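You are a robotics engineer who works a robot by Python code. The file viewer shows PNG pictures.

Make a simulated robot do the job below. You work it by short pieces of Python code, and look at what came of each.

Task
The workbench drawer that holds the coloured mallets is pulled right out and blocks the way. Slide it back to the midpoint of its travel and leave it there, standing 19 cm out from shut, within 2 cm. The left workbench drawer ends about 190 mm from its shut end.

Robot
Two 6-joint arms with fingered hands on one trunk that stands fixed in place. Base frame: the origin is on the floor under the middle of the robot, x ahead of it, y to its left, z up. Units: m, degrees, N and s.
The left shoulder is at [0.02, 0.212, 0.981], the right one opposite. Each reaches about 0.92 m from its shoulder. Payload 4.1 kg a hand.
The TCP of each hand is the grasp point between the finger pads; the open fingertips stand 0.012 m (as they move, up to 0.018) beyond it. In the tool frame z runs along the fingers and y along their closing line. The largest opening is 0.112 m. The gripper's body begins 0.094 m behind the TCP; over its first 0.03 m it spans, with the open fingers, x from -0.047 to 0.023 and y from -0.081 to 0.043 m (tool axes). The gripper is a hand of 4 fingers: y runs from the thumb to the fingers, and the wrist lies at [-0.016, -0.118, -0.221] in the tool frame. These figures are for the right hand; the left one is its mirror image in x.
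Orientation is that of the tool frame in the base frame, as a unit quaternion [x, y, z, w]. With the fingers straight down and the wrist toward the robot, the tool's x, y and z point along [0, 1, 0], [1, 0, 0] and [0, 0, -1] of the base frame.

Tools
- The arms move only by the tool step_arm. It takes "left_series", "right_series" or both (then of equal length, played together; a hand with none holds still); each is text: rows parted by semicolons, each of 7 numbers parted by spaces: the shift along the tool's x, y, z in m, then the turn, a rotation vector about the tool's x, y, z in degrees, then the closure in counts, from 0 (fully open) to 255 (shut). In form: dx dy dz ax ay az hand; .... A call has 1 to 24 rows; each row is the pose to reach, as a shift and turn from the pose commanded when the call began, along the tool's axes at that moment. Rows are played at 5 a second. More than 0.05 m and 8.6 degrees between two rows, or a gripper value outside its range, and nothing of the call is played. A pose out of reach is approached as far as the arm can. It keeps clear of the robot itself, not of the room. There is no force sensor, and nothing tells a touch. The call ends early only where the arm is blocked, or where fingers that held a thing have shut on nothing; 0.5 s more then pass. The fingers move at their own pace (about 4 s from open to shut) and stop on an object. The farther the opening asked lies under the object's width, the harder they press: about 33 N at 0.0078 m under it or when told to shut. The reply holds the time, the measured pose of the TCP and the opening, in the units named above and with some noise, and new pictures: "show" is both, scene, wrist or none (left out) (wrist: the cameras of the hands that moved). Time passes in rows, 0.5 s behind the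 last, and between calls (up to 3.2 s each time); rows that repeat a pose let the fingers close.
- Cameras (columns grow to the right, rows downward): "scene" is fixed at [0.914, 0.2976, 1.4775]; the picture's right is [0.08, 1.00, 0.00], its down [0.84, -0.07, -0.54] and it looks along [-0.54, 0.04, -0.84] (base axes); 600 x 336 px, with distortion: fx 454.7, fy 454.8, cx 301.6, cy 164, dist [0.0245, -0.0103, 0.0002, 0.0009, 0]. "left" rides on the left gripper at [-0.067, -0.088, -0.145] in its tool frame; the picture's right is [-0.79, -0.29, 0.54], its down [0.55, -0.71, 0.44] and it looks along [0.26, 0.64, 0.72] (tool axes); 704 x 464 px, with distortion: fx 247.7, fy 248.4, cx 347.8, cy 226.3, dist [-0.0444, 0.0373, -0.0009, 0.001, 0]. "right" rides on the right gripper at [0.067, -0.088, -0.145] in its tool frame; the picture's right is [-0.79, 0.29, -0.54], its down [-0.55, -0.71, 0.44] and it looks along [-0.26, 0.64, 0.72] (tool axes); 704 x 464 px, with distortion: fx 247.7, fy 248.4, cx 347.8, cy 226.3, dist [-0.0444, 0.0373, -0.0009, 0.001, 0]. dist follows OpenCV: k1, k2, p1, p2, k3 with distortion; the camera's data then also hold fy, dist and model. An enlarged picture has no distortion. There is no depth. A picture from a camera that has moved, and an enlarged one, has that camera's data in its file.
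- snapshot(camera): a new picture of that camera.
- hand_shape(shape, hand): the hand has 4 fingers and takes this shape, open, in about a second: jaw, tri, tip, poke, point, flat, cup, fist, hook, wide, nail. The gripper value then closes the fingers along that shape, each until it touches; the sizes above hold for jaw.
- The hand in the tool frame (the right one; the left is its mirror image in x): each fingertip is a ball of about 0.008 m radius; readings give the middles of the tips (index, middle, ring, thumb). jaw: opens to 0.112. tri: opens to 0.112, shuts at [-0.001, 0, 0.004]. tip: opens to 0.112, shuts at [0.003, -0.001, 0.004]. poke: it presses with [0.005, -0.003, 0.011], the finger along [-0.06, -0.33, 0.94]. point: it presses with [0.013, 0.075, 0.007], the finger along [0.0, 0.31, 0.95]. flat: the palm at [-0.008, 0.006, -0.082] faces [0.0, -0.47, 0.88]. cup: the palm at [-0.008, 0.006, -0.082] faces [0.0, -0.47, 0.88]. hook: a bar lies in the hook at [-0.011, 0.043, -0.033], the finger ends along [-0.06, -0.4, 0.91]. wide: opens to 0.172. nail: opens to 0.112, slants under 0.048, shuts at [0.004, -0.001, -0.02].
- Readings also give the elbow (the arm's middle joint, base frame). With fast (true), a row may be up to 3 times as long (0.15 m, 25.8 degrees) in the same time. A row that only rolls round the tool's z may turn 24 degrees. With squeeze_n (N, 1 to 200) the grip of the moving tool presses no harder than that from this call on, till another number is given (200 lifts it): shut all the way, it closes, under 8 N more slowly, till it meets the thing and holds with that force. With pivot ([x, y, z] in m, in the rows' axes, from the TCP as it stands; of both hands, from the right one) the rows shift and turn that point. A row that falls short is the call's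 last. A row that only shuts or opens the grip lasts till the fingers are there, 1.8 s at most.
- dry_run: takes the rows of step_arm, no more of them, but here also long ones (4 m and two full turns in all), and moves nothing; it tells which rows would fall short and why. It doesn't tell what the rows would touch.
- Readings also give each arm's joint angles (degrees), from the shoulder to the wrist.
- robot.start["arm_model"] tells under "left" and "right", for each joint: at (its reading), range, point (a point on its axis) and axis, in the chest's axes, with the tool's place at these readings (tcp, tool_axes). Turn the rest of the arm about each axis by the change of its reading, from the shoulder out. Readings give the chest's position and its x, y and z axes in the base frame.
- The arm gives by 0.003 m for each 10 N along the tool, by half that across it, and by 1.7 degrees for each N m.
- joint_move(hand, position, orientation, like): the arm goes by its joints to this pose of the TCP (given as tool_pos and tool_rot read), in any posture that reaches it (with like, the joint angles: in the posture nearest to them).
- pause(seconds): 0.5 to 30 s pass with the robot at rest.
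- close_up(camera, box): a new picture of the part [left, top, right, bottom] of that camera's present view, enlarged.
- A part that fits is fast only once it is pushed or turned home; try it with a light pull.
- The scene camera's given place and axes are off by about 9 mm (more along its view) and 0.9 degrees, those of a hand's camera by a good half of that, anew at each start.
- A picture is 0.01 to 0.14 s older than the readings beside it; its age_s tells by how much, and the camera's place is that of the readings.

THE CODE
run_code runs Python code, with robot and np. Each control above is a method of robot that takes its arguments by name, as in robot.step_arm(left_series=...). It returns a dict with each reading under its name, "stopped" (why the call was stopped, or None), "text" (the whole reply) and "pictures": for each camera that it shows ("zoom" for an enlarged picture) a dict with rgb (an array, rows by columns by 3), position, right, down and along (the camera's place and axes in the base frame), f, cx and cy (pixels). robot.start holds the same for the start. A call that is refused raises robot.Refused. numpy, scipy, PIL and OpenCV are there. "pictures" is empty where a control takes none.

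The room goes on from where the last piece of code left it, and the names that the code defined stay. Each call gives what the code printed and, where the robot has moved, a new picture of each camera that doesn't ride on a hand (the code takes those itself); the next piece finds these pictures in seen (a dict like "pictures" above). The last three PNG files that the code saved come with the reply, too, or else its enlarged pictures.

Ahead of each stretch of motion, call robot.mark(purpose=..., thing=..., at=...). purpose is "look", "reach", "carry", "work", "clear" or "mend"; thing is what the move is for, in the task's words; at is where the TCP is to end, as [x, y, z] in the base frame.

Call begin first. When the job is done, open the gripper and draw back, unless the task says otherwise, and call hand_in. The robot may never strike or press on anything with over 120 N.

Request:
begin()

```text
The code runs in /workdir/runs/start0.
time: 0.0
left_tool_pos: [0.367, 0.5253, 0.9768]
left_tool_rot: [0.524, 0.852, 0.0, -0.001]
left_grip_width: 0.1114
left_shape: jaw
left_fingertips: [[-0.0113, 0.0625, 0.004], [0.0103, 0.0643, 0.0033], [0.0339, 0.0642, 0.0002], [-0.0002, -0.0635, 0.0026]]
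left_joint angles: [29.8, -3.6, 0.0, 124.4, -44.9, 15.7, 29.6]
left_elbow: [0.0313, 0.3434, 1.3298]
right_tool_pos: [0.5672, 0.0002, 0.9059]
right_tool_rot: [0.524, 0.852, 0.0, 0.0]
right_grip_width: 0.1115
right_shape: jaw
right_fingertips: [[0.0118, 0.063, 0.0038], [-0.0111, 0.0637, 0.0046], [-0.0336, 0.0639, -0.0001], [0.0, -0.0639, 0.0019]]
right_joint angles: [-23.6, 37.3, 0.0, 110.6, -80.4, 13.6, 67.5]
right_elbow: [0.2544, -0.2119, 1.2753]
chest position: [-0.0004, 0.0003, 0.9799]
chest axes: [[1.0, 0.0, 0.0], [0.0, 1.0, 0.0], [0.0, 0.0, 1.0]]
at 0 s; pictures: scene
```

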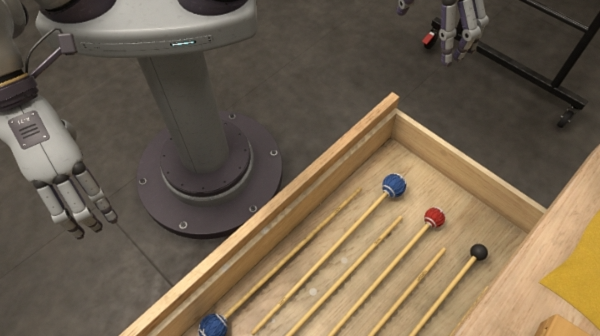

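```python
from PIL import Image
import cv2
print(robot.start.keys())
print(robot.start['arm_model'])
P={}
for c in ['scene','left','right']:
    r=robot.snapshot(camera=c)
    p=r['pictures'][c]; P[c]=p
    print(c,{k:v for k,v in p.items() if k!='rgb'})
    im=Image.fromarray(p['rgb']); im=im.resize((im.width*2,im.height*2),Image.LANCZOS); im.save(f'{c}0.png')
```

```text
dict_keys(['stopped', 'text', 'time', 'left_tool_pos', 'left_tool_rot', 'left_grip_width', 'left_shape', 'left_fingertips', 'left_joint angles', 'left_elbow', 'right_tool_pos', 'right_tool_rot', 'right_grip_width', 'right_shape', 'right_fingertips', 'right_joint angles', 'right_elbow', 'chest position', 'chest axes', 'pictures', 'arm_model'])
{'left': {'at': [29.8, -3.65, 0.0, 124.4, -44.88, 15.74, 29.64], 'range': [[-129.0, 129.0], [-84.0, 118.0], [0.0, 0.0], [2.0, 147.0], [-164.0, 164.0], [-115.0, 115.0], [-172.0, 172.0]], 'point': [[0.02, 0.1566, -0.1514], [0.02, 0.2119, 0.0], [0.0138, 0.2468, 0.1059], [0.0309, 0.346, 0.349], [0.114, 0.3856, 0.3188], [0.254, 0.4885, 0.2177], [0.2916, 0.5074, 0.1618]], 'axis': [[0.0, 0.3429, 0.9394], [-0.4971, 0.8151, -0.2975], [0.0, 0.0, 0.0], [-0.4971, 0.8151, -0.2975], [-0.7457, -0.2259, 0.6268], [-0.0391, 0.954, 0.2973], [-0.5373, -0.2709, 0.7987]], 'slides': [False, False, False, False, False, False, False], 'tcp': [0.3669, 0.5269, -0.0037], 'tool_axes': [[-0.4506, 0.8927, -0.0003], [0.8927, 0.4506, -0.0001], [0.0, -0.0004, -1.0]]}, 'right': {'at': [-23.65, 37.26, 0.0, 110.56, -80.39, 13.65, 67.46], 'range': [[-129.0, 129.0], [-84.0, 118.0], [0.0, 0.0], [2.0, 147.0], [-164.0, 164.0], [-115.0, 115.0], [-172.0, 172.0]], 'point': [[0.02, -0.1566, -0.1514], [0.02, -0.2119, 0.0], [0.0819, -0.2169, 0.0928], [0.2529, -0.2102, 0.2926], [0.3249, -0.1611, 0.2501], [0.4701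, -0.0679, 0.1471], [0.5077, -0.0489, 0.0912]], 'axis': [[0.0, 0.3429, -0.9394], [-0.4011, 0.8605, 0.3141], [0.0, 0.0, 0.0], [-0.4011, 0.8605, 0.3141], [0.4878, 0.4909, -0.7219], [-0.8314, 0.0093, -0.5556], [0.5368, 0.2715, -0.7988]], 'slides': [False, False, False, False, False, False, False], 'tcp': [0.5681, 0.0001, -0.0743], 'tool_axes': [[-0.4512, 0.8924, 0.0001], [0.8925, 0.4511, -0.0003], [-0.0003, -0.0001, -1.0]]}}
scene {'position': array([0.914 , 0.2976, 1.4775]), 'right': array([0.0775, 0.997 , 0.    ]), 'down': array([ 0.8362, -0.065 , -0.5446]), 'along': array([-0.543 ,  0.0422, -0.8387]), 'f': 454.7, 'cx': 301.6, 'cy': 164.0, 'fy': 454.8, 'dist': array([ 0.0245, -0.0103,  0.0002,  0.0009,  0.    ]), 'model': 'radial', 'age_s': 0.016}
left {'position': array([0.3185, 0.4278, 1.121 ]), 'right': array([ 0.1007, -0.8368, -0.5382]), 'down': array([-0.8838,  0.1732, -0.4347]), 'along': array([ 0.4569,  0.5194, -0.7222]), 'f': 247.7, 'cx': 347.8, 'cy': 226.3, 'fy': 248.4, 'dist': array([-0.0444,  0.0373, -0.0009,  0.001 ,  0.    ]), 'model': 'radial', 'age_s': 0.032}
right {'position': array([0.4596, 0.0197, 1.0507]), 'right': array([ 0.6129, -0.5782,  0.5385]), 'down': array([-0.3856, -0.8137, -0.4349]), 'along': array([ 0.6896,  0.059 , -0.7218]), 'f': 247.7, 'cx': 347.8, 'cy': 226.3, 'fy': 248.4, 'dist': array([-0.0444,  0.0373, -0.0009,  0.001 ,  0.    ]), 'model': 'radial', 'age_s': 0.042}
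at 0 s; pictures: scene0.png, left0.png, right0.png
```

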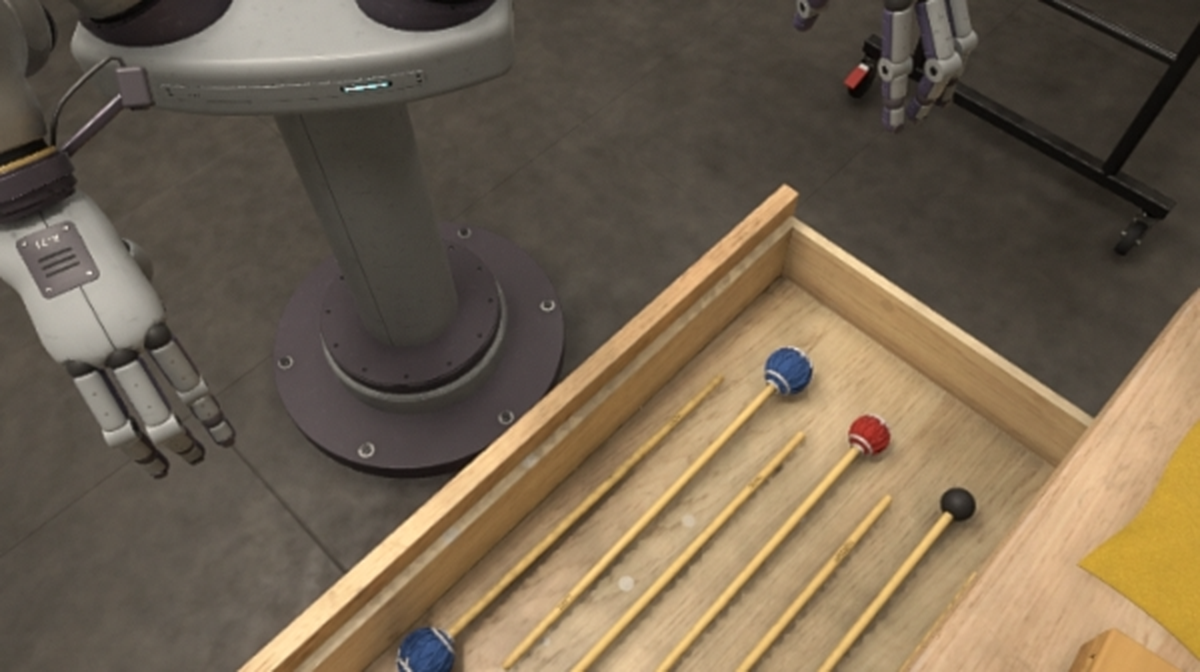

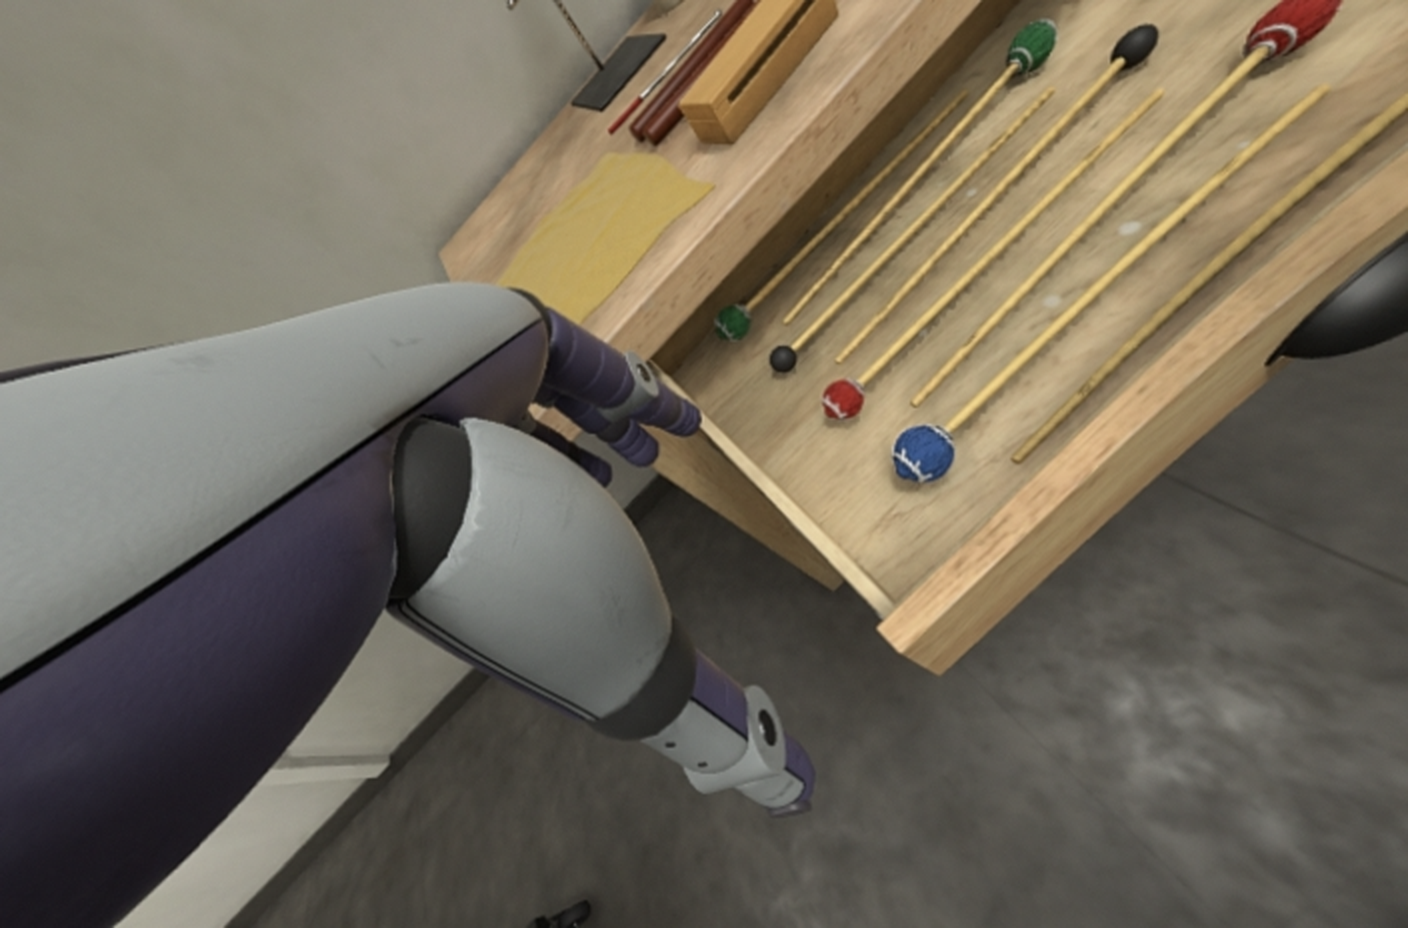

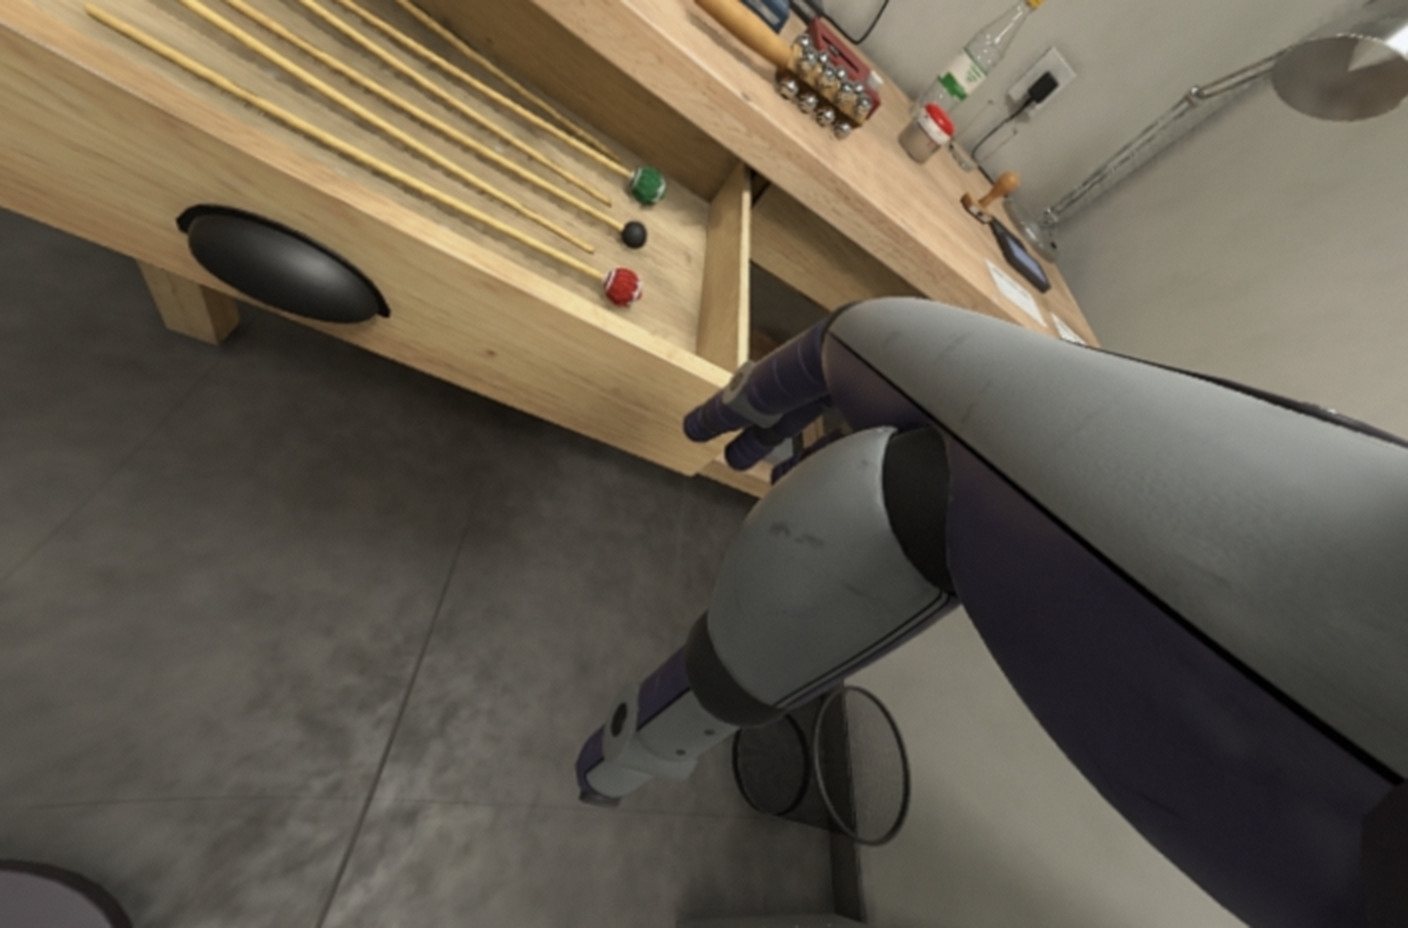

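```python
Z={}
def zoom(name,cam,box):
    r=robot.close_up(camera=cam,box=box)
    p=r['pictures']['zoom']; Z[name]=p
    print(name,p['rgb'].shape,{k:v for k,v in p.items() if k!='rgb'})
    Image.fromarray(p['rgb']).save(name+'.png')
    return p
zoom('s1','scene',[360,80,600,280])
zoom('l1','left',[400,260,520,350])
zoom('r1','right',[320,50,460,260])
```

```text
s1 (332, 600, 3) {'position': array([0.914 , 0.2976, 1.4775]), 'right': array([0.0775, 0.997 , 0.    ]), 'down': array([ 0.8362, -0.065 , -0.5446]), 'along': array([-0.543 ,  0.0422, -0.8387]), 'f': 756.1, 'cx': 79.9, 'cy': 139.4, 'age_s': 0.016}
l1 (461, 704, 3) {'position': array([0.3185, 0.4278, 1.121 ]), 'right': array([ 0.1007, -0.8368, -0.5382]), 'down': array([-0.8838,  0.1732, -0.4347]), 'along': array([ 0.4569,  0.5194, -0.7222]), 'f': 1249.6, 'cx': -219.5, 'cy': -170.1, 'age_s': 0.032}
r1 (461, 704, 3) {'position': array([0.4596, 0.0197, 1.0507]), 'right': array([ 0.6129, -0.5782,  0.5385]), 'down': array([-0.3856, -0.8137, -0.4349]), 'along': array([ 0.6896,  0.059 , -0.7218]), 'f': 539.0, 'cx': 259.4, 'cy': 386.9, 'age_s': 0.042}
at 0 s; pictures: s1.png, l1.png, r1.png
```

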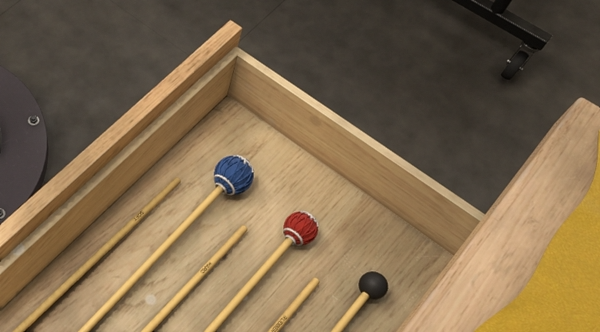

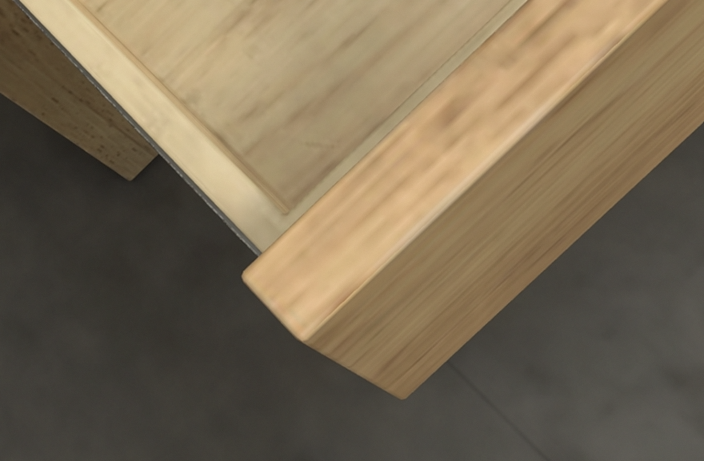

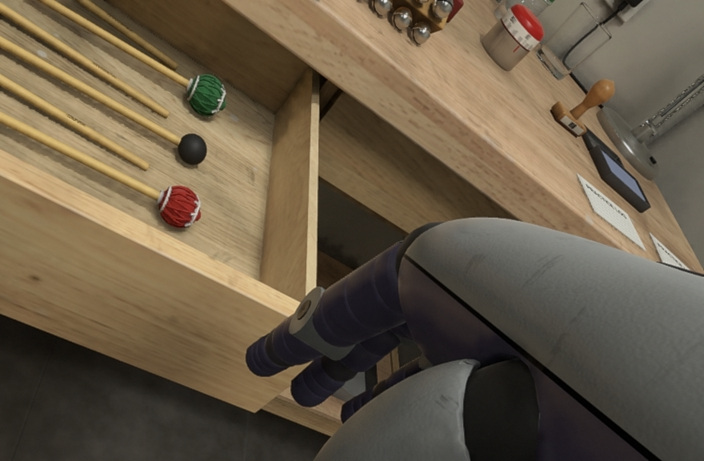

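```python
def ray(p,u,v):
    if 'dist' in p and p.get('dist') is not None:
        K=np.array([[p['f'],0,p['cx']],[0,p.get('fy',p['f']),p['cy']],[0,0,1]])
        x,y=cv2.undistortPoints(np.array([[[u,v]]],float),K,np.array(p['dist']))[0,0]
    else:
        x=(u-p['cx'])/p['f']; y=(v-p['cy'])/p['f']
    d=np.array(p['along'])+x*np.array(p['right'])+y*np.array(p['down'])
    return np.array(p['position']),d/np.linalg.norm(d)
def tri(*rs):
    A=np.zeros((3,3));b=np.zeros(3)
    for o,d in rs:
        M=np.eye(3)-np.outer(d,d);A+=M;b+=M@o
    X=np.linalg.solve(A,b)
    return X.round(4),[round(float(np.linalg.norm(np.cross(X-o,d))),4) for o,d in rs]
def onz(r,z):
    o,d=r; return o+d*(z-o[2])/d[2]
def R2(c,u,v): return ray(P[c],(u+.5)/2-.5,(v+.5)/2-.5)
print('front outer top corner',tri(ray(Z['s1'],230.5,20),ray(Z['l1'],303,341)))
print('front inner top corner',tri(ray(Z['s1'],242,28),ray(Z['l1'],242,275)))
print('blue',tri(R2('scene',789,370),R2('left',923,453)))
print('red',tri(R2('scene',870,435),R2('left',843,398)))
print('black',tri(R2('scene',958,504),R2('left',783,358)))
print('red R',tri(R2('right',623,287),R2('left',1293,22)))
print('black R',tri(R2('right',634,235),R2('left',1135,46)))
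print('green R',tri(R2('right',647,186),R2('left',1032,46)))
zoom('r2','right',[350,60,450,170])
zoom('l2','left',[250,130,380,260])
zoom('r3','right',[50,70,230,190])
```

```text
front outer top corner (array([0.3546, 0.4994, 0.8382]), [0.011, 0.011])
front inner top corner (array([0.3672, 0.5105, 0.8374]), [0.0107, 0.0107])
blue (array([0.5078, 0.4878, 0.7607]), [0.0104, 0.0104])
red (array([0.577 , 0.5477, 0.7563]), [0.0096, 0.0096])
black (array([0.6447, 0.6076, 0.753 ]), [0.0088, 0.0088])
red R (array([0.7992, 0.2135, 0.7514]), [0.0049, 0.0049])
black R (array([0.8667, 0.2739, 0.7473]), [0.006, 0.006])
green R (array([0.9336, 0.3339, 0.7531]), [0.0068, 0.0068])
r2 (461, 704, 3) {'position': array([0.4596, 0.0197, 1.0507]), 'right': array([ 0.6129, -0.5782,  0.5385]), 'down': array([-0.3856, -0.8137, -0.4349]), 'along': array([ 0.6896,  0.059 , -0.7218]), 'f': 1023.8, 'cx': 134.2, 'cy': 693.0, 'age_s': 0.042}
l2 (461, 704, 3) {'position': array([0.3185, 0.4278, 1.121 ]), 'right': array([ 0.1007, -0.8368, -0.5382]), 'down': array([-0.8838,  0.1732, -0.4347]), 'along': array([ 0.4569,  0.5194, -0.7222]), 'f': 871.9, 'cx': 469.1, 'cy': 341.3, 'age_s': 0.032}
r3 (461, 704, 3) {'position': array([0.4596, 0.0197, 1.0507]), 'right': array([ 0.6129, -0.5782,  0.5385]), 'down': array([-0.3856, -0.8137, -0.4349]), 'along': array([ 0.6896,  0.059 , -0.7218]), 'f': 932.7, 'cx': 1131.1, 'cy': 594.2, 'age_s': 0.042}
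at 0 s; pictures: r2.png, l2.png, r3.png
```

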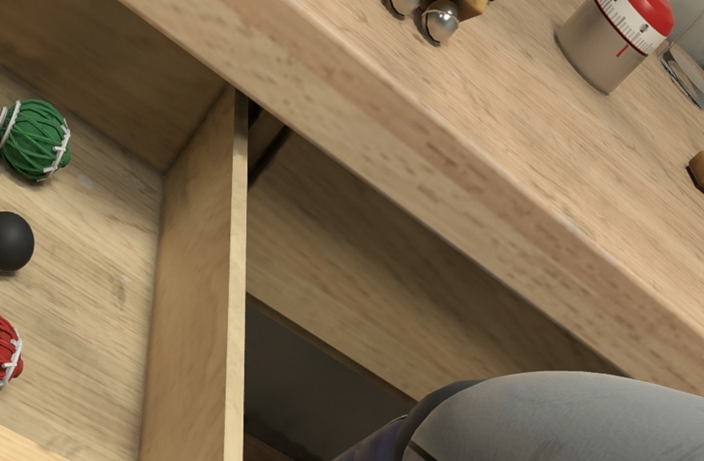

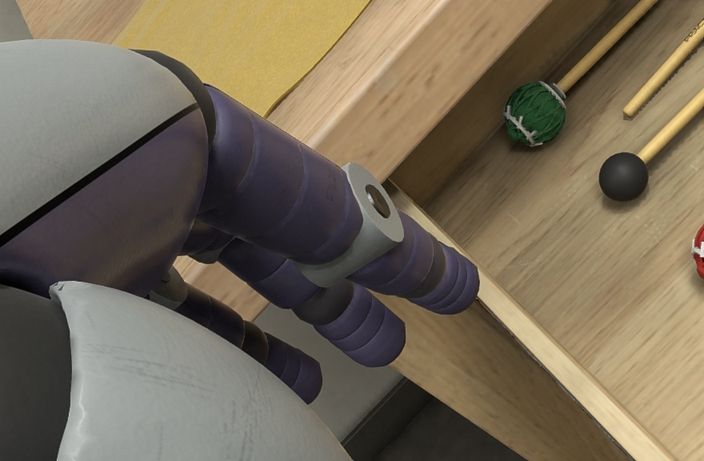

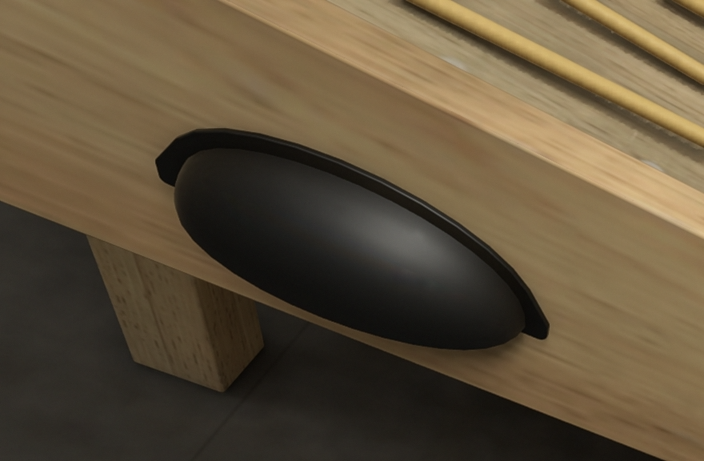

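```python
def zoom2(name,cam,box,k=2):
    r=robot.close_up(camera=cam,box=box)
    p=r['pictures']['zoom']; Z[name]=p
    print(name,p['rgb'].shape,p['f'],p['cx'],p['cy'])
    im=Image.fromarray(p['rgb']); im.resize((im.width*k,im.height*k),Image.LANCZOS).save(name+'.png')
zoom2('s2','scene',[40,180,140,250])
zoom2('s3','scene',[380,0,510,75])
zoom2('s4','scene',[120,100,300,250])
```

```text
s2 (332, 600, 3) 2160.6 1301.0 -75.6
s3 (332, 600, 3) 2016.5 -332.2 724.2
s4 (332, 600, 3) 1007.2 502.2 141.5
at 0 s; pictures: s2.png, s3.png, s4.png
```

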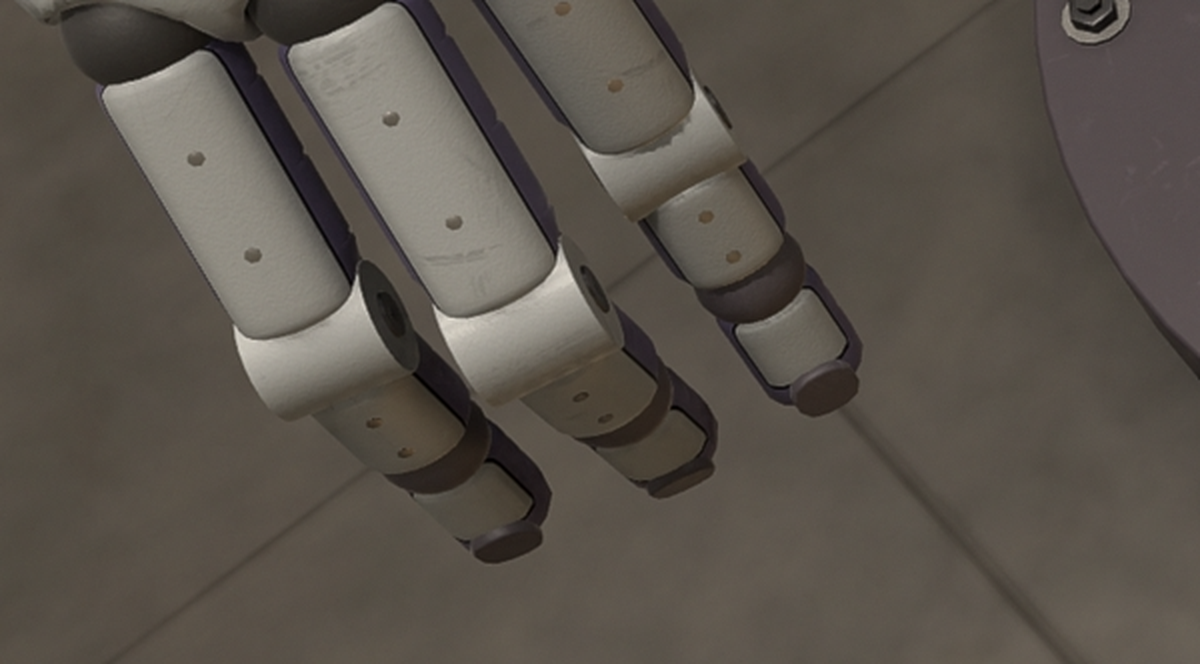

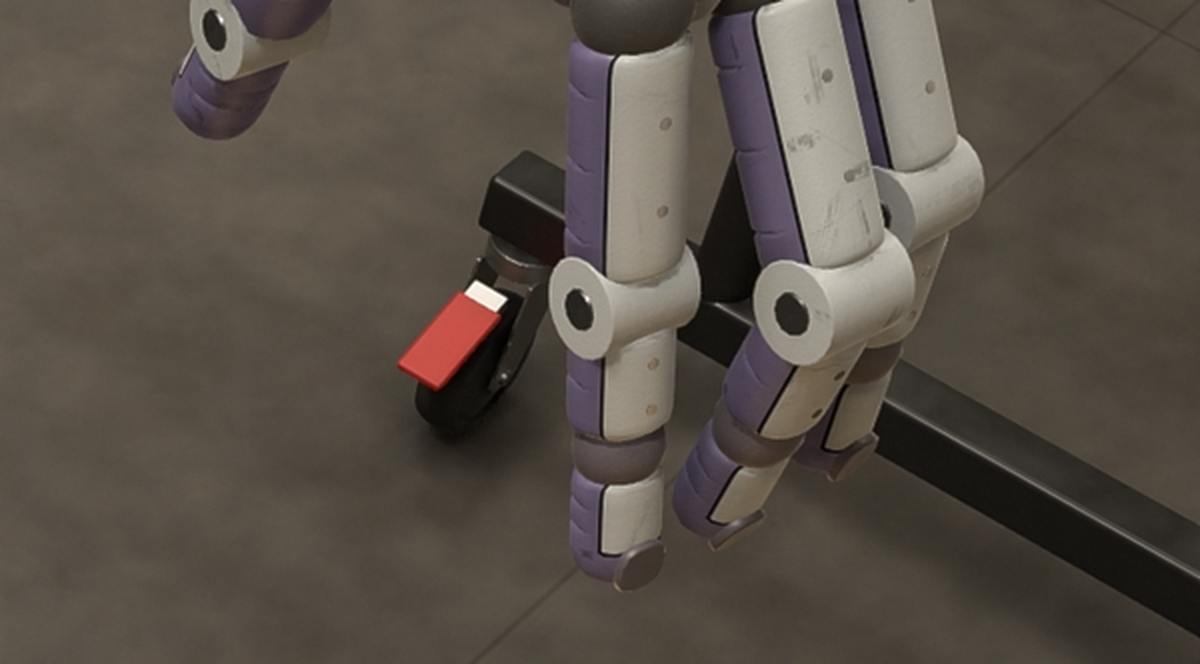

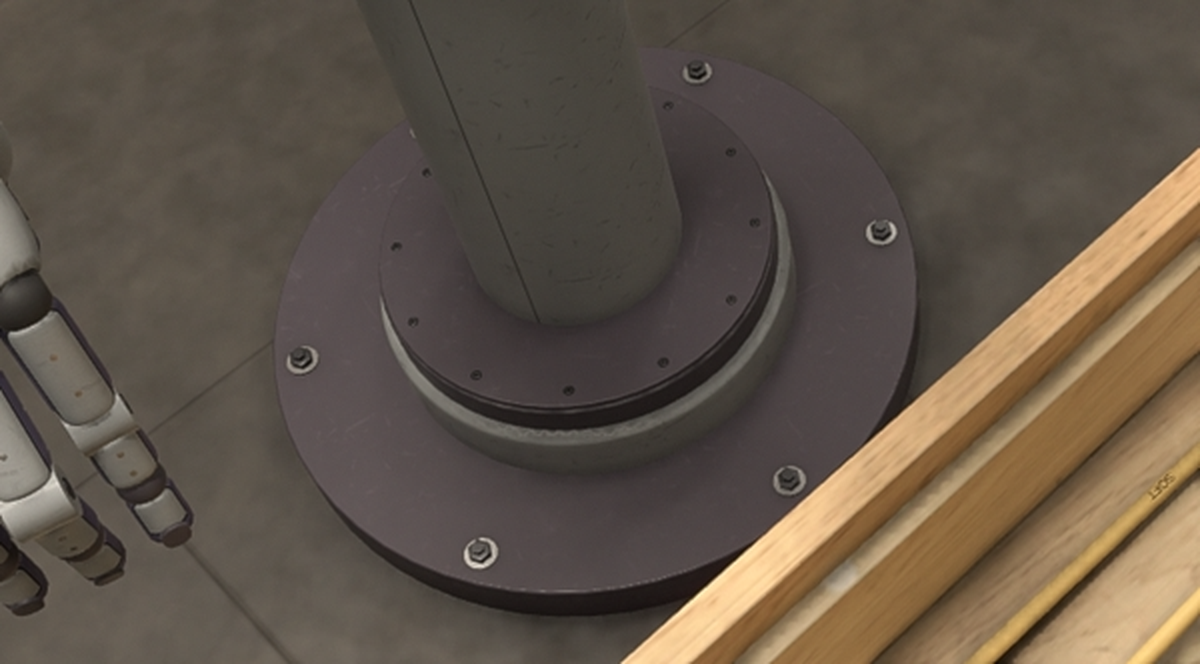

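```python
from scipy.spatial.transform import Rotation as Rot
def proj(p,X):
    v=np.array(X)-p['position']; z=v@p['along']
    return np.array([p['cx']+p['f']*(v@p['right'])/z,p['cy']+p['f']*(v@p['down'])/z])
S=robot.start
tips={}
for h in ['left','right']:
    R=Rot.from_quat(S[h+'_tool_rot']); tips[h]=np.array(S[h+'_tool_pos'])+R.apply(S[h+'_fingertips'])
print([ (proj(Z['s2'],t)*2).round() for t in tips['right']])
print([ (proj(Z['s3'],t)*2).round() for t in tips['left']])
print([ (proj(Z['l2'],t)).round() for t in tips['left']])
print([ (proj(Z['r1'],t)).round() for t in tips['right']])
zoom2('l3','left',[330,0,704,260])
zoom2('r4','right',[0,0,400,260])
zoom2('s5','scene',[100,80,600,336])
```

```text
[array([684., 414.]), array([533., 495.]), array([364., 558.]), array([ 358., -177.])]
[array([534., 595.]), array([638., 552.]), array([745., 489.]), array([141., 153.])]
[array([445., 292.]), array([376., 334.]), array([299., 379.]), array([600., 865.])]
[array([274., 356.]), array([316., 387.]), array([364., 412.]), array([181., 714.])]
l3 (461, 704, 3) 436.2 69.9 400.6
r4 (461, 704, 3) 436.6 600.3 400.5
s5 (332, 600, 3) 549.8 242.9 122.7
at 0 s; pictures: l3.png, r4.png, s5.png
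```

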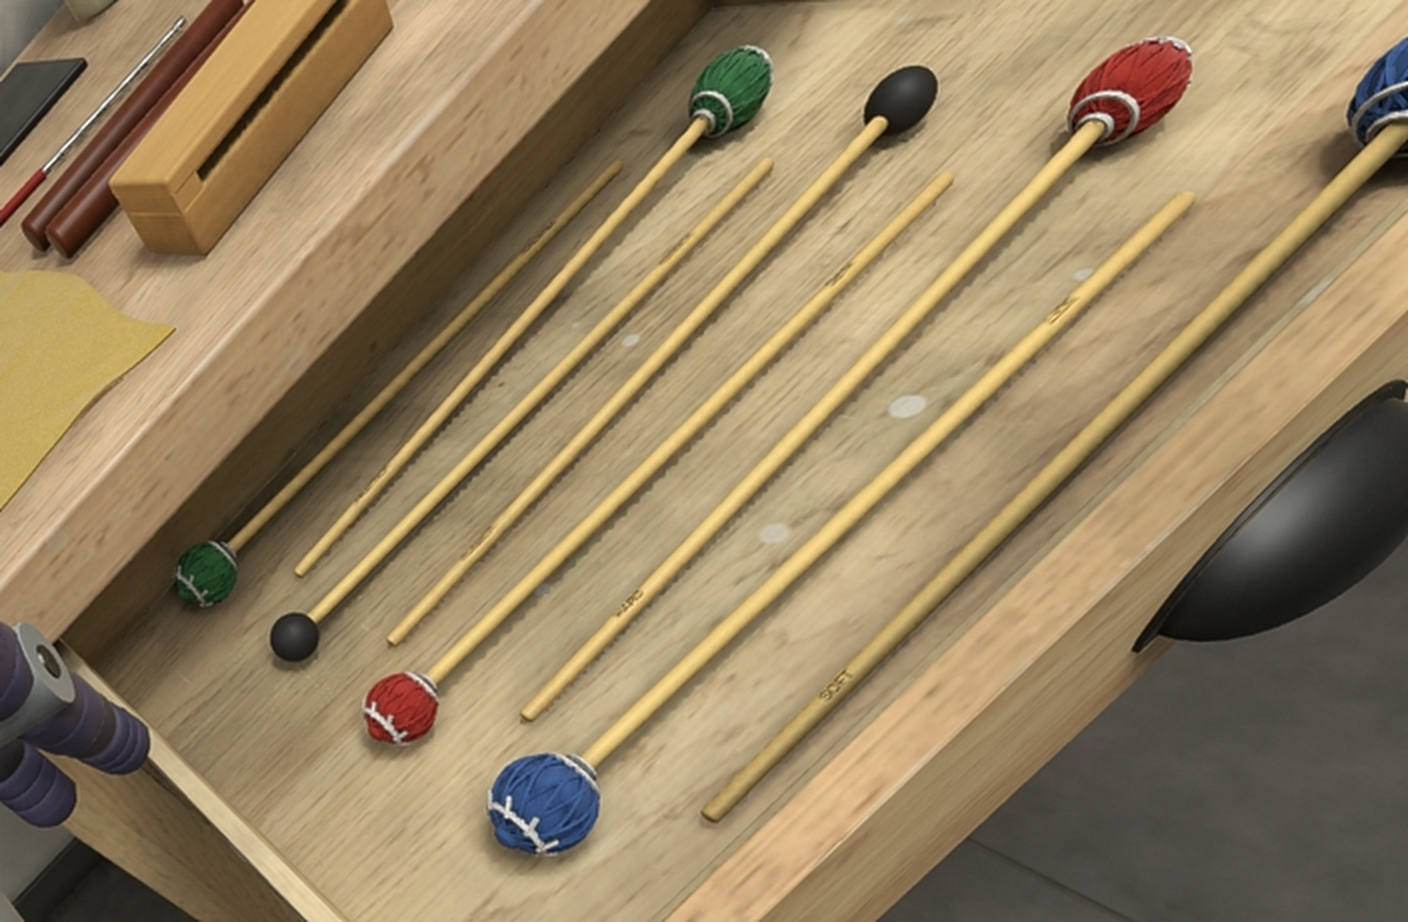

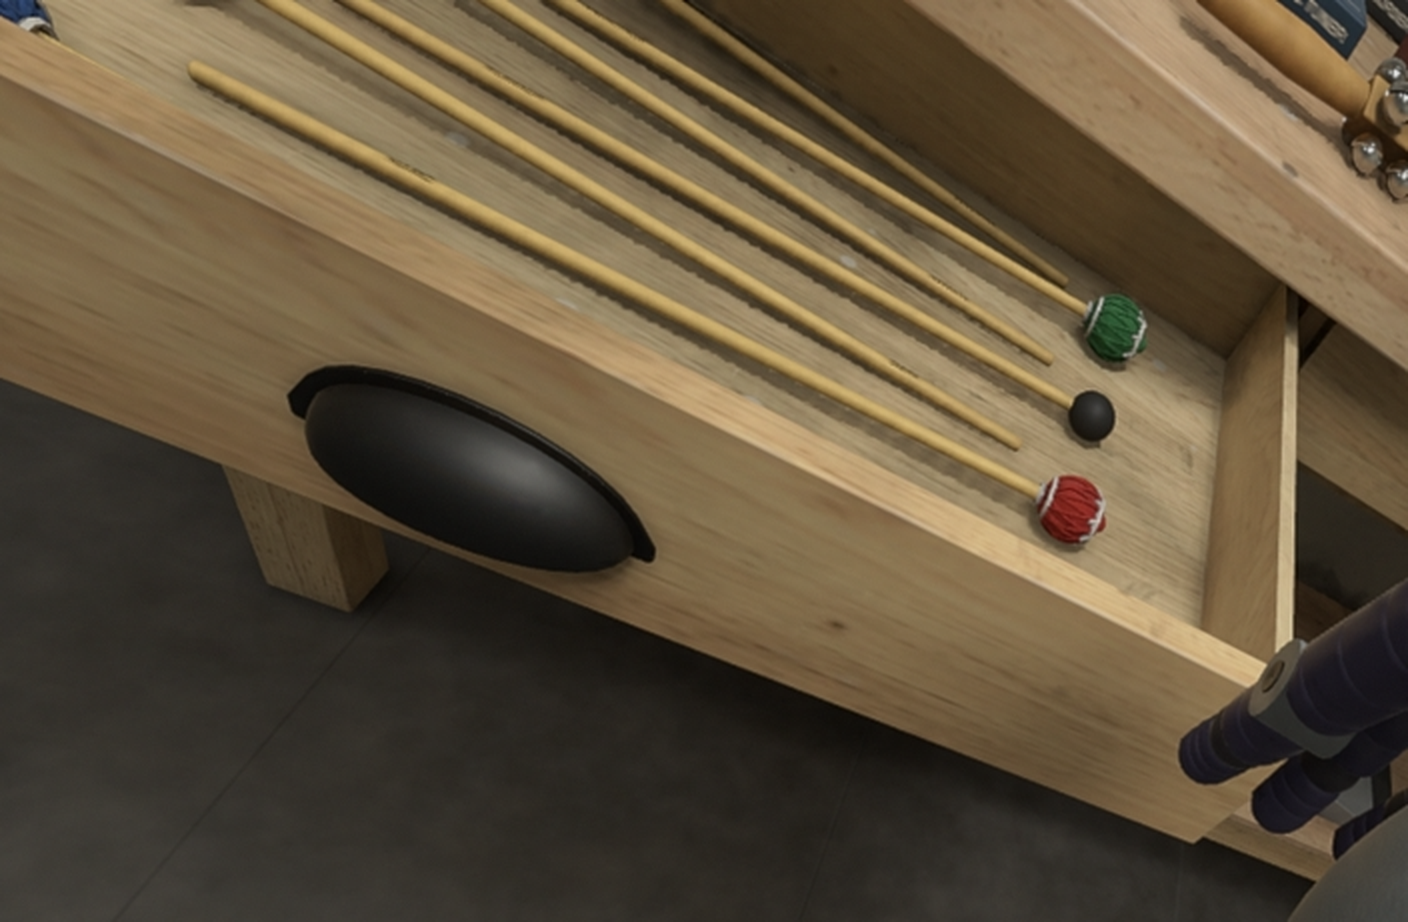

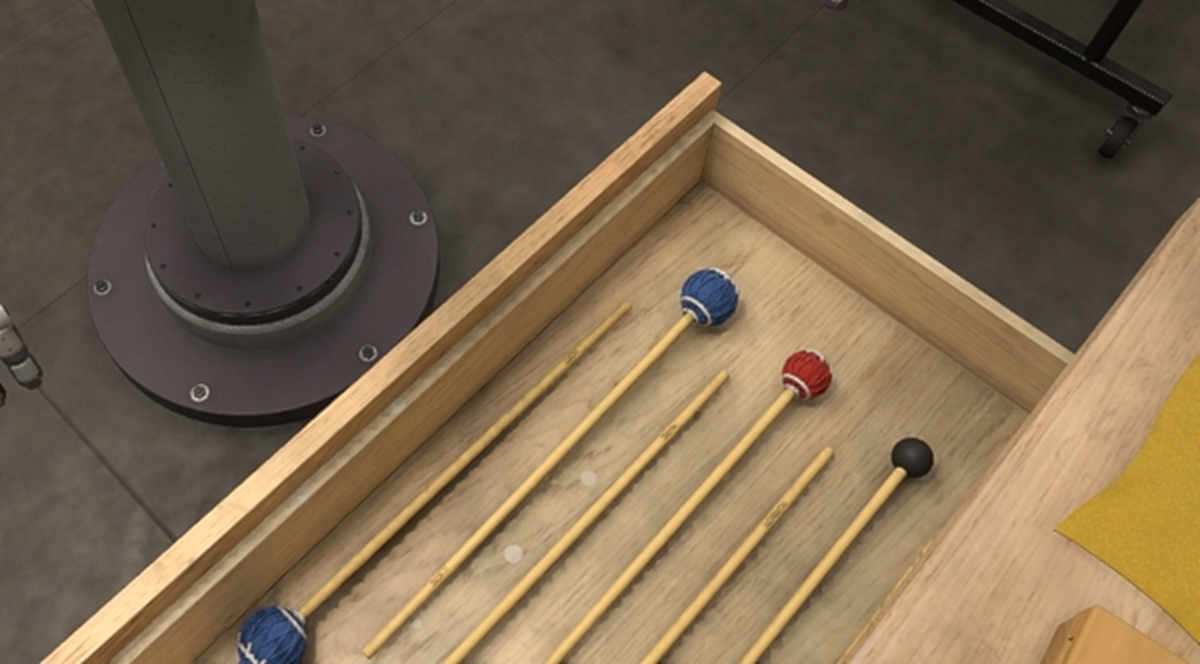

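```python
from scipy.optimize import least_squares
K2={'s2','s3','s4','s5','l3','r4'}
def uv(n,u,v): return np.array([(u+.5)/2-.5,(v+.5)/2-.5]) if n in K2 else np.array([u,v],float)
pts={'blueL':[('s5',710,297),('l3',544,804)],'redL':[('s5',807,374),('l3',401,708)],'blackL':[('s5',912,457),('l3',294,637)],
'e1':[('s5',628,305),('l3',710,815)],'e2':[('s5',726,373),('l3',526,715),('r4',192,69)],'e3':[('s5',830,450),('l3',392,641)],
'e4':[('s5',367,655),('l3',1190,197)],'sp1':[('s5',588,479),('l3',774,533)],'sp2':[('s5',513,554),('l3',907,406)],'sp3':[('l3',631,340),('r4',848,262)],
'cloth':[('s5',1055,530),('l3',176,326)],'redR':[('l3',1132,90),('r4',1071,510)],'blackR':[('l3',901,99),('r4',1092,416)],'greenR':[('l3',732,90),('r4',1115,328)],
'e5':[('l3',950,176),('r4',1019,445)],'e6':[('l3',770,161),('r4',1052,361)],'e7':[('l3',620,162),('r4',1066,283)]}
known=[('s2',815,365,tips['right'][0]),('s2',672,450,tips['right'][1]),('s2',500,510,tips['right'][2]),
('s3',608,552,tips['left'][0]),('s3',708,510,tips['left'][1]),('s3',820,445,tips['left'][2]),('s3',215,103,tips['left'][3]),
('l2',449,283,tips['left'][0]),('l2',375,335,tips['left'][1]),('l2',294,378,tips['left'][2]),('r1',267,357,tips['right'][0]),('r1',311,388,tips['right'][1])]
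bolts=[(302,360),(480,553),(789,481),(881,233),(697,72)]
G0=dict(th=np.radians(41.5),sf=.595,si=.613,zt=.838,zb=.72,tl=.14,tr=-.42,sr=.975,sb=.93,zbt=.9,zbb=.85,br=.25,bz=.04,ba=-1.3,tso=.13,zs=.82,tro=-.4)
gk=list(G0); pk=list(pts)
# features: (img,u,v,(s,t,z)) None = free coordinate
feat=[('s1',230.5,20,('sf','tl','zt')),('l1',303,341,('sf','tl','zt')),('s1',242,28,('si','tl','zt')),('l1',242,275,('si','tl','zt')),('l1',404,400,('sf','tl','zb')),
('r4',1195,843,('sf','tr','zb')),
('s5',42,663,('sf',None,'zt')),('l1',662,0,('sf',None,'zt')),('r4',0,75,('sf',None,'zt')),('r4',1250,688,('sf',None,'zt')),('l3',1408,300,('sf',None,'zt')),
('l1',530,0,('si',None,'zt')),('r4',1265,660,('si',None,'zt')),('l3',665,921,('si',None,'zt')),('l3',1408,212,('si',None,'zt')),
('r4',0,379,('sf',None,'zb')),('l1',704,124,('sf',None,'zb')),('l3',880,920,('sf',None,'zb')),
('r2',247,293,('sr',None,'zb')),('r2',415,402,('sr',None,'zb')),
('r2',120,0,('sb',None,'zbb')),('r2',630,376,('sb',None,'zbb')),('r4',910,0,('sb',None,'zbb')),('l3',60,635,('sb',None,'zbb')),('l3',652,0,('sb',None,'zbb')),
('s5',1196,200,('sb',None,'zbt')),('s5',835,663,('sb',None,'zbt')),('l3',0,590,('sb',None,'zbt')),('l3',548,0,('sb',None,'zbt')),('r2',285,0,('sb',None,'zbt')),('r2',704,340,('sb',None,'zbt')),
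('s5',718,111,(None,'tso','zs')),('s5',1075,353,(None,'tso','zs')),('l1',20,0,(None,'tso','zs')),('l1',262,252,(None,'tso','zs')),
('r2',248,100,(None,'tro','zs')),('r2',243,460,(None,'tro','zs'))]
ci={'s':0,'l':1,'r':2}
def camfix(n,c):
    p=Z[n]; c=c[ci[n[0]]]; R=Rot.from_rotvec(c[3:])
    q=dict(p); q['position']=p['position']+c[:3]
    for k in ['right','down','along']: q[k]=R.apply(p[k])
    return q
def axes(th): return np.array([[np.cos(th),np.sin(th),0],[-np.sin(th),np.cos(th),0],[0,0,1]])
def res(x,verbose=False):
    c=x[:18].reshape(3,6); g=dict(zip(gk,x[18:18+len(gk)])); X=x[18+len(gk):].reshape(-1,3)
    C={n:camfix(n,c) for n in ['s1','s2','s3','s4','s5','l1','l2','l3','r1','r2','r4']}
    r=[]
    r+=list(c[0,:3]/.008)+list(c[0,3:]/np.radians(.8))
    for i in (1,2): r+=list(c[i,:3]/.004)+list(c[i,3:]/np.radians(.45))
    sg=lambda n: .0015 if n[0]=='s' else .003
    for k,Xk in zip(pk,X):
        for n,u,v in pts[k]: r+=list((proj(C[n],Xk)-uv(n,u,v))/C[n]['f']/sg(n))
    for n,u,v,T in known:
        d=np.linalg.norm(T-C[n]['position']); r+=list((proj(C[n],T)-uv(n,u,v))/C[n]['f']*d/.002)
    for i,(u,v) in enumerate(bolts):
        a=g['ba']+i*np.pi/3; T=np.array([g['br']*np.cos(a),g['br']*np.sin(a),g['bz']]); r+=list((proj(C['s4'],T)-uv('s4',u,v))/C['s4']['f']/.002*WB)
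    r.append((g['bz']-.04)/.02); r.append((g['br']-.25)/.2); r.append((g['ba']+1.3)/1)
    A=axes(g['th'])
    for n,u,v,d in feat:
        q=np.array([g[k] if k else 0 for k in d])@A
        if None in d:
            e=A[d.index(None)]; o,dd=ray(C[n],*uv(n,u,v)); nn=np.cross(q-o,e); nn/=np.linalg.norm(nn); rr=[nn@dd/sg(n)]
        else: rr=list((proj(C[n],q)-uv(n,u,v))/C[n]['f']/sg(n))
        if verbose: print(n,u,v,d,np.round(rr,1))
        r+=rr
    return np.array(r)
X0=np.array([tri(*[ray(Z[n],*uv(n,u,v)) for n,u,v in pts[k]])[0] for k in pk])
x0=np.r_[np.zeros(18),list(G0.values()),X0.ravel()]
for WB in (0,1):
    sol=least_squares(res,x0,loss='soft_l1',x_scale=.01)
    cov=np.linalg.pinv(sol.jac.T@sol.jac); sd=np.sqrt(np.diag(cov))
    cal=sol.x[:18].reshape(3,6); G=dict(zip(gk,sol.x[18:]))
    print(WB,sol.cost,cal[:,:3].round(4),np.degrees(cal[:,3:]).round(2))
    print({k:(round(v,4),round(s,4)) for (k,v),s in zip(G.items(),sd[18:])},np.degrees(G['th']),G['sr']-G['sf'])
_=res(sol.x,True)
A=axes(G['th'])
for k,Xk in zip(pk,sol.x[18+len(gk):].reshape(-1,3)): print(k,(A@Xk).round(4))
```

```text
0 10.969386314845403 [[ 0.0004 -0.0021  0.0084]
 [ 0.0032  0.0064 -0.0067]
 [ 0.0017 -0.0008  0.0006]] [[-1.01 -0.84  0.32]
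 [ 0.02  0.11 -0.09]
 [ 0.32 -0.28 -0.41]]
{'th': (np.float64(0.7263), np.float64(0.0033)), 'sf': (np.float64(0.5958), np.float64(0.0012)), 'si': (np.float64(0.6126), np.float64(0.0011)), 'zt': (np.float64(0.8271), np.float64(0.0016)), 'zb': (np.float64(0.7093), np.float64(0.0031)), 'tl': (np.float64(0.1339), np.float64(0.0024)), 'tr': (np.float64(-0.4893), np.float64(0.0037)), 'sr': (np.float64(0.9809), np.float64(0.0063)), 'sb': (np.float64(0.9197), np.float64(0.0017)), 'zbt': (np.float64(0.8815), np.float64(0.0025)), 'zbb': (np.float64(0.8374), np.float64(0.0025)), 'br': (np.float64(0.25), np.float64(0.2)), 'bz': (np.float64(0.04), np.float64(0.02)), 'ba': (np.float64(-1.3), np.float64(1.0)), 'tso': (np.float64(0.1286), np.float64(0.0025)), 'zs': (np.float64(0.8032), np.float64(0.0027)), 'tro': (np.float64(-0.4821), np.float64(0.0042))} 41.61530437645125 0.38512663241763734
1 11.524966383470334 [[-0.0001 -0.007   0.0081]
 [ 0.0032  0.007  -0.007 ]
 [ 0.0016 -0.0007  0.0006]] [[-0.71 -0.88  0.14]
 [ 0.04  0.08 -0.17]
 [ 0.33 -0.27 -0.47]]
{'th': (np.float64(0.7248), np.float64(0.0028)), 'sf': (np.float64(0.5962), np.float64(0.0011)), 'si': (np.float64(0.613), np.float64(0.0011)), 'zt': (np.float64(0.8271), np.float64(0.0016)), 'zb': (np.float64(0.7094), np.float64(0.0031)), 'tl': (np.float64(0.1351), np.float64(0.002)), 'tr': (np.float64(-0.4883), np.float64(0.0035)), 'sr': (np.float64(0.9811), np.float64(0.0062)), 'sb': (np.float64(0.9198), np.float64(0.0018)), 'zbt': (np.float64(0.8815), np.float64(0.0025)), 'zbb': (np.float64(0.8375), np.float64(0.0025)), 'br': (np.float64(0.2446), np.float64(0.0018)), 'bz': (np.float64(0.051), np.float64(0.01)), 'ba': (np.float64(-1.3934), np.float64(0.0071)), 'tso': (np.float64(0.1298), np.float64(0.0022)), 'zs': (np.float64(0.8036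), np.float64(0.0026)), 'tro': (np.float64(-0.4808), np.float64(0.0037))} 41.528837795731334 0.38490504454910623
s1 230.5 20 ('sf', 'tl', 'zt') [-0.4  0.3]
l1 303 341 ('sf', 'tl', 'zt') [-0.4 -0.2]
s1 242 28 ('si', 'tl', 'zt') [-0.2  0.1]
l1 242 275 ('si', 'tl', 'zt') [-0.2  0.1]
l1 404 400 ('sf', 'tl', 'zb') [0.1 0. ]
r4 1195 843 ('sf', 'tr', 'zb') [ 0.  -0.1]
s5 42 663 ('sf', None, 'zt') [0.6]
l1 662 0 ('sf', None, 'zt') [0.2]
r4 0 75 ('sf', None, 'zt') [-0.3]
r4 1250 688 ('sf', None, 'zt') [-0.4]
l3 1408 300 ('sf', None, 'zt') [1.]
l1 530 0 ('si', None, 'zt') [0.]
r4 1265 660 ('si', None, 'zt') [1.1]
l3 665 921 ('si', None, 'zt') [-0.4]
l3 1408 212 ('si', None, 'zt') [-0.]
r4 0 379 ('sf', None, 'zb') [0.2]
l1 704 124 ('sf', None, 'zb') [-0.2]
l3 880 920 ('sf', None, 'zb') [-0.4]
r2 247 293 ('sr', None, 'zb') [0.2]
r2 415 402 ('sr', None, 'zb') [-0.2]
r2 120 0 ('sb', None, 'zbb') [-0.5]
r2 630 376 ('sb', None, 'zbb') [0.1]
r4 910 0 ('sb', None, 'zbb') [0.2]
l3 60 635 ('sb', None, 'zbb') [0.2]
l3 652 0 ('sb', None, 'zbb') [-0.]
s5 1196 200 ('sb', None, 'zbt') [1.5]
s5 835 663 ('sb', None, 'zbt') [-0.9]
l3 0 590 ('sb', None, 'zbt') [0.7]
l3 548 0 ('sb', None, 'zbt') [-0.8]
r2 285 0 ('sb', None, 'zbt') [0.1]
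r2 704 340 ('sb', None, 'zbt') [-0.3]
s5 718 111 (None, 'tso', 'zs') [-0.]
s5 1075 353 (None, 'tso', 'zs') [0.]
l1 20 0 (None, 'tso', 'zs') [0.]
l1 262 252 (None, 'tso', 'zs') [-0.]
r2 248 100 (None, 'tro', 'zs') [0.4]
r2 243 460 (None, 'tro', 'zs') [-0.3]
blueL [0.7044 0.024  0.7453]
redL [0.7961 0.0239 0.7422]
blackL [0.8877 0.024  0.739 ]
e1 [ 0.6589 -0.0153  0.7271]
e2 [ 0.7502 -0.0101  0.7286]
e3 [ 0.8421 -0.007   0.7285]
e4 [ 0.7044 -0.3373  0.7273]
sp1 [ 0.7298 -0.1427  0.7228]
sp2 [ 0.7283 -0.2198  0.7229]
sp3 [ 0.8747 -0.2237  0.7229]
cloth [ 0.9653 -0.0388  0.8845]
redR [ 0.75   -0.3754  0.7419]
blackR [ 0.843  -0.3759  0.7384]
greenR [ 0.9338 -0.3756  0.7447]
e5 [ 0.7957 -0.3412  0.7283]
e6 [ 0.8886 -0.3458  0.728 ]
e7 [ 0.9812 -0.3403  0.7279]
at 0 s; pictures: none, as the robot has not moved
```

```python
def on_s(r,s):
    o,d=r; o=A@o; d=A@d; return o+d*(s-o[0])/d[0]
for n,u,v in [('r3',156,170),('r3',549,335),('r3',370,172),('l3',1133,650)]:
    print(n,on_s(ray(camfix(n,cal),*uv(n,u,v)),G['sf']-.002).round(4))
cmd_p=np.array(S['left_tool_pos']); cmd_R=Rot.from_quat([0.524,0.852,0,0])
print('start stz',A@cmd_p)
Rg=Rot.from_matrix(np.array([A[1],A[0],[0,0,-1]]).T)
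def rows(poses,g=0,p0=None,R0=None):
    p0=cmd_p if p0 is None else p0; R0=cmd_R if R0 is None else R0
    return '; '.join(' '.join(f'{x:.5f}' for x in np.r_[R0.inv().apply(p-p0),(R0.inv()*R).as_rotvec(degrees=True)])+f' {g}' for p,R in poses)
def ease(u): return 3*u*u-2*u**3
def bez(c,u): return (1-u)**3*c[0]+3*u*(1-u)**2*c[1]+3*u*u*(1-u)*c[2]+u**3*c[3]
T0=-0.065; Z0=0.745
a=A@cmd_p; b=np.array([0.526,T0,Z0])
ctrl=[a,np.array([0.56,0.07,0.955]),np.array([0.515,T0+.005,0.885]),b]
N=14
dR=(cmd_R.inv()*Rg).as_rotvec()
app=[(bez(ctrl,ease(i/N))@A, cmd_R*Rot.from_rotvec(dR*ease(min(1,i/(N-3))))) for i in range(1,N+1)]
for p,R in app: print((A@p).round(3))
end=np.array([0.596+.191-.045,T0,Z0])@A
r=robot.dry_run(left_series=rows(app+[(b@A+(end-b@A)*k/5,Rg) for k in range(1,6)]))
print(r['text'])
```

```text
r3 [ 0.5942 -0.1226  0.7567]
r3 [ 0.5942 -0.227   0.7567]
r3 [ 0.5942 -0.1771  0.794 ]
l3 [ 0.5942 -0.1189  0.7616]
start stz [0.6230166  0.14993133 0.9768    ]
[0.62  0.146 0.976]
[0.613 0.136 0.973]
[0.602 0.12  0.967]
[0.588 0.098 0.958]
[0.573 0.072 0.945]
[0.559 0.043 0.927]
[0.547 0.014 0.905]
[ 0.537 -0.012  0.879]
[ 0.53  -0.033  0.85 ]
[ 0.526 -0.049  0.82 ]
[ 0.524 -0.058  0.792]
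[ 0.525 -0.063  0.768]
[ 0.526 -0.065  0.751]
[ 0.526 -0.065  0.745]
left hand would fall short: row 8, 9, 10, 11, 12, 13 (row 8: joint 3 at its end (1 is at the shoulder); short by 0.03 m and 1.0 degrees; another posture of the arm reaches the last pose)
left fingertips at the last pose, as now bent (base frame): [[0.654, 0.477, 0.741], [0.639, 0.495, 0.741], [0.624, 0.513, 0.745], [0.551, 0.402, 0.743]]
at 0 s; pictures: scene
```

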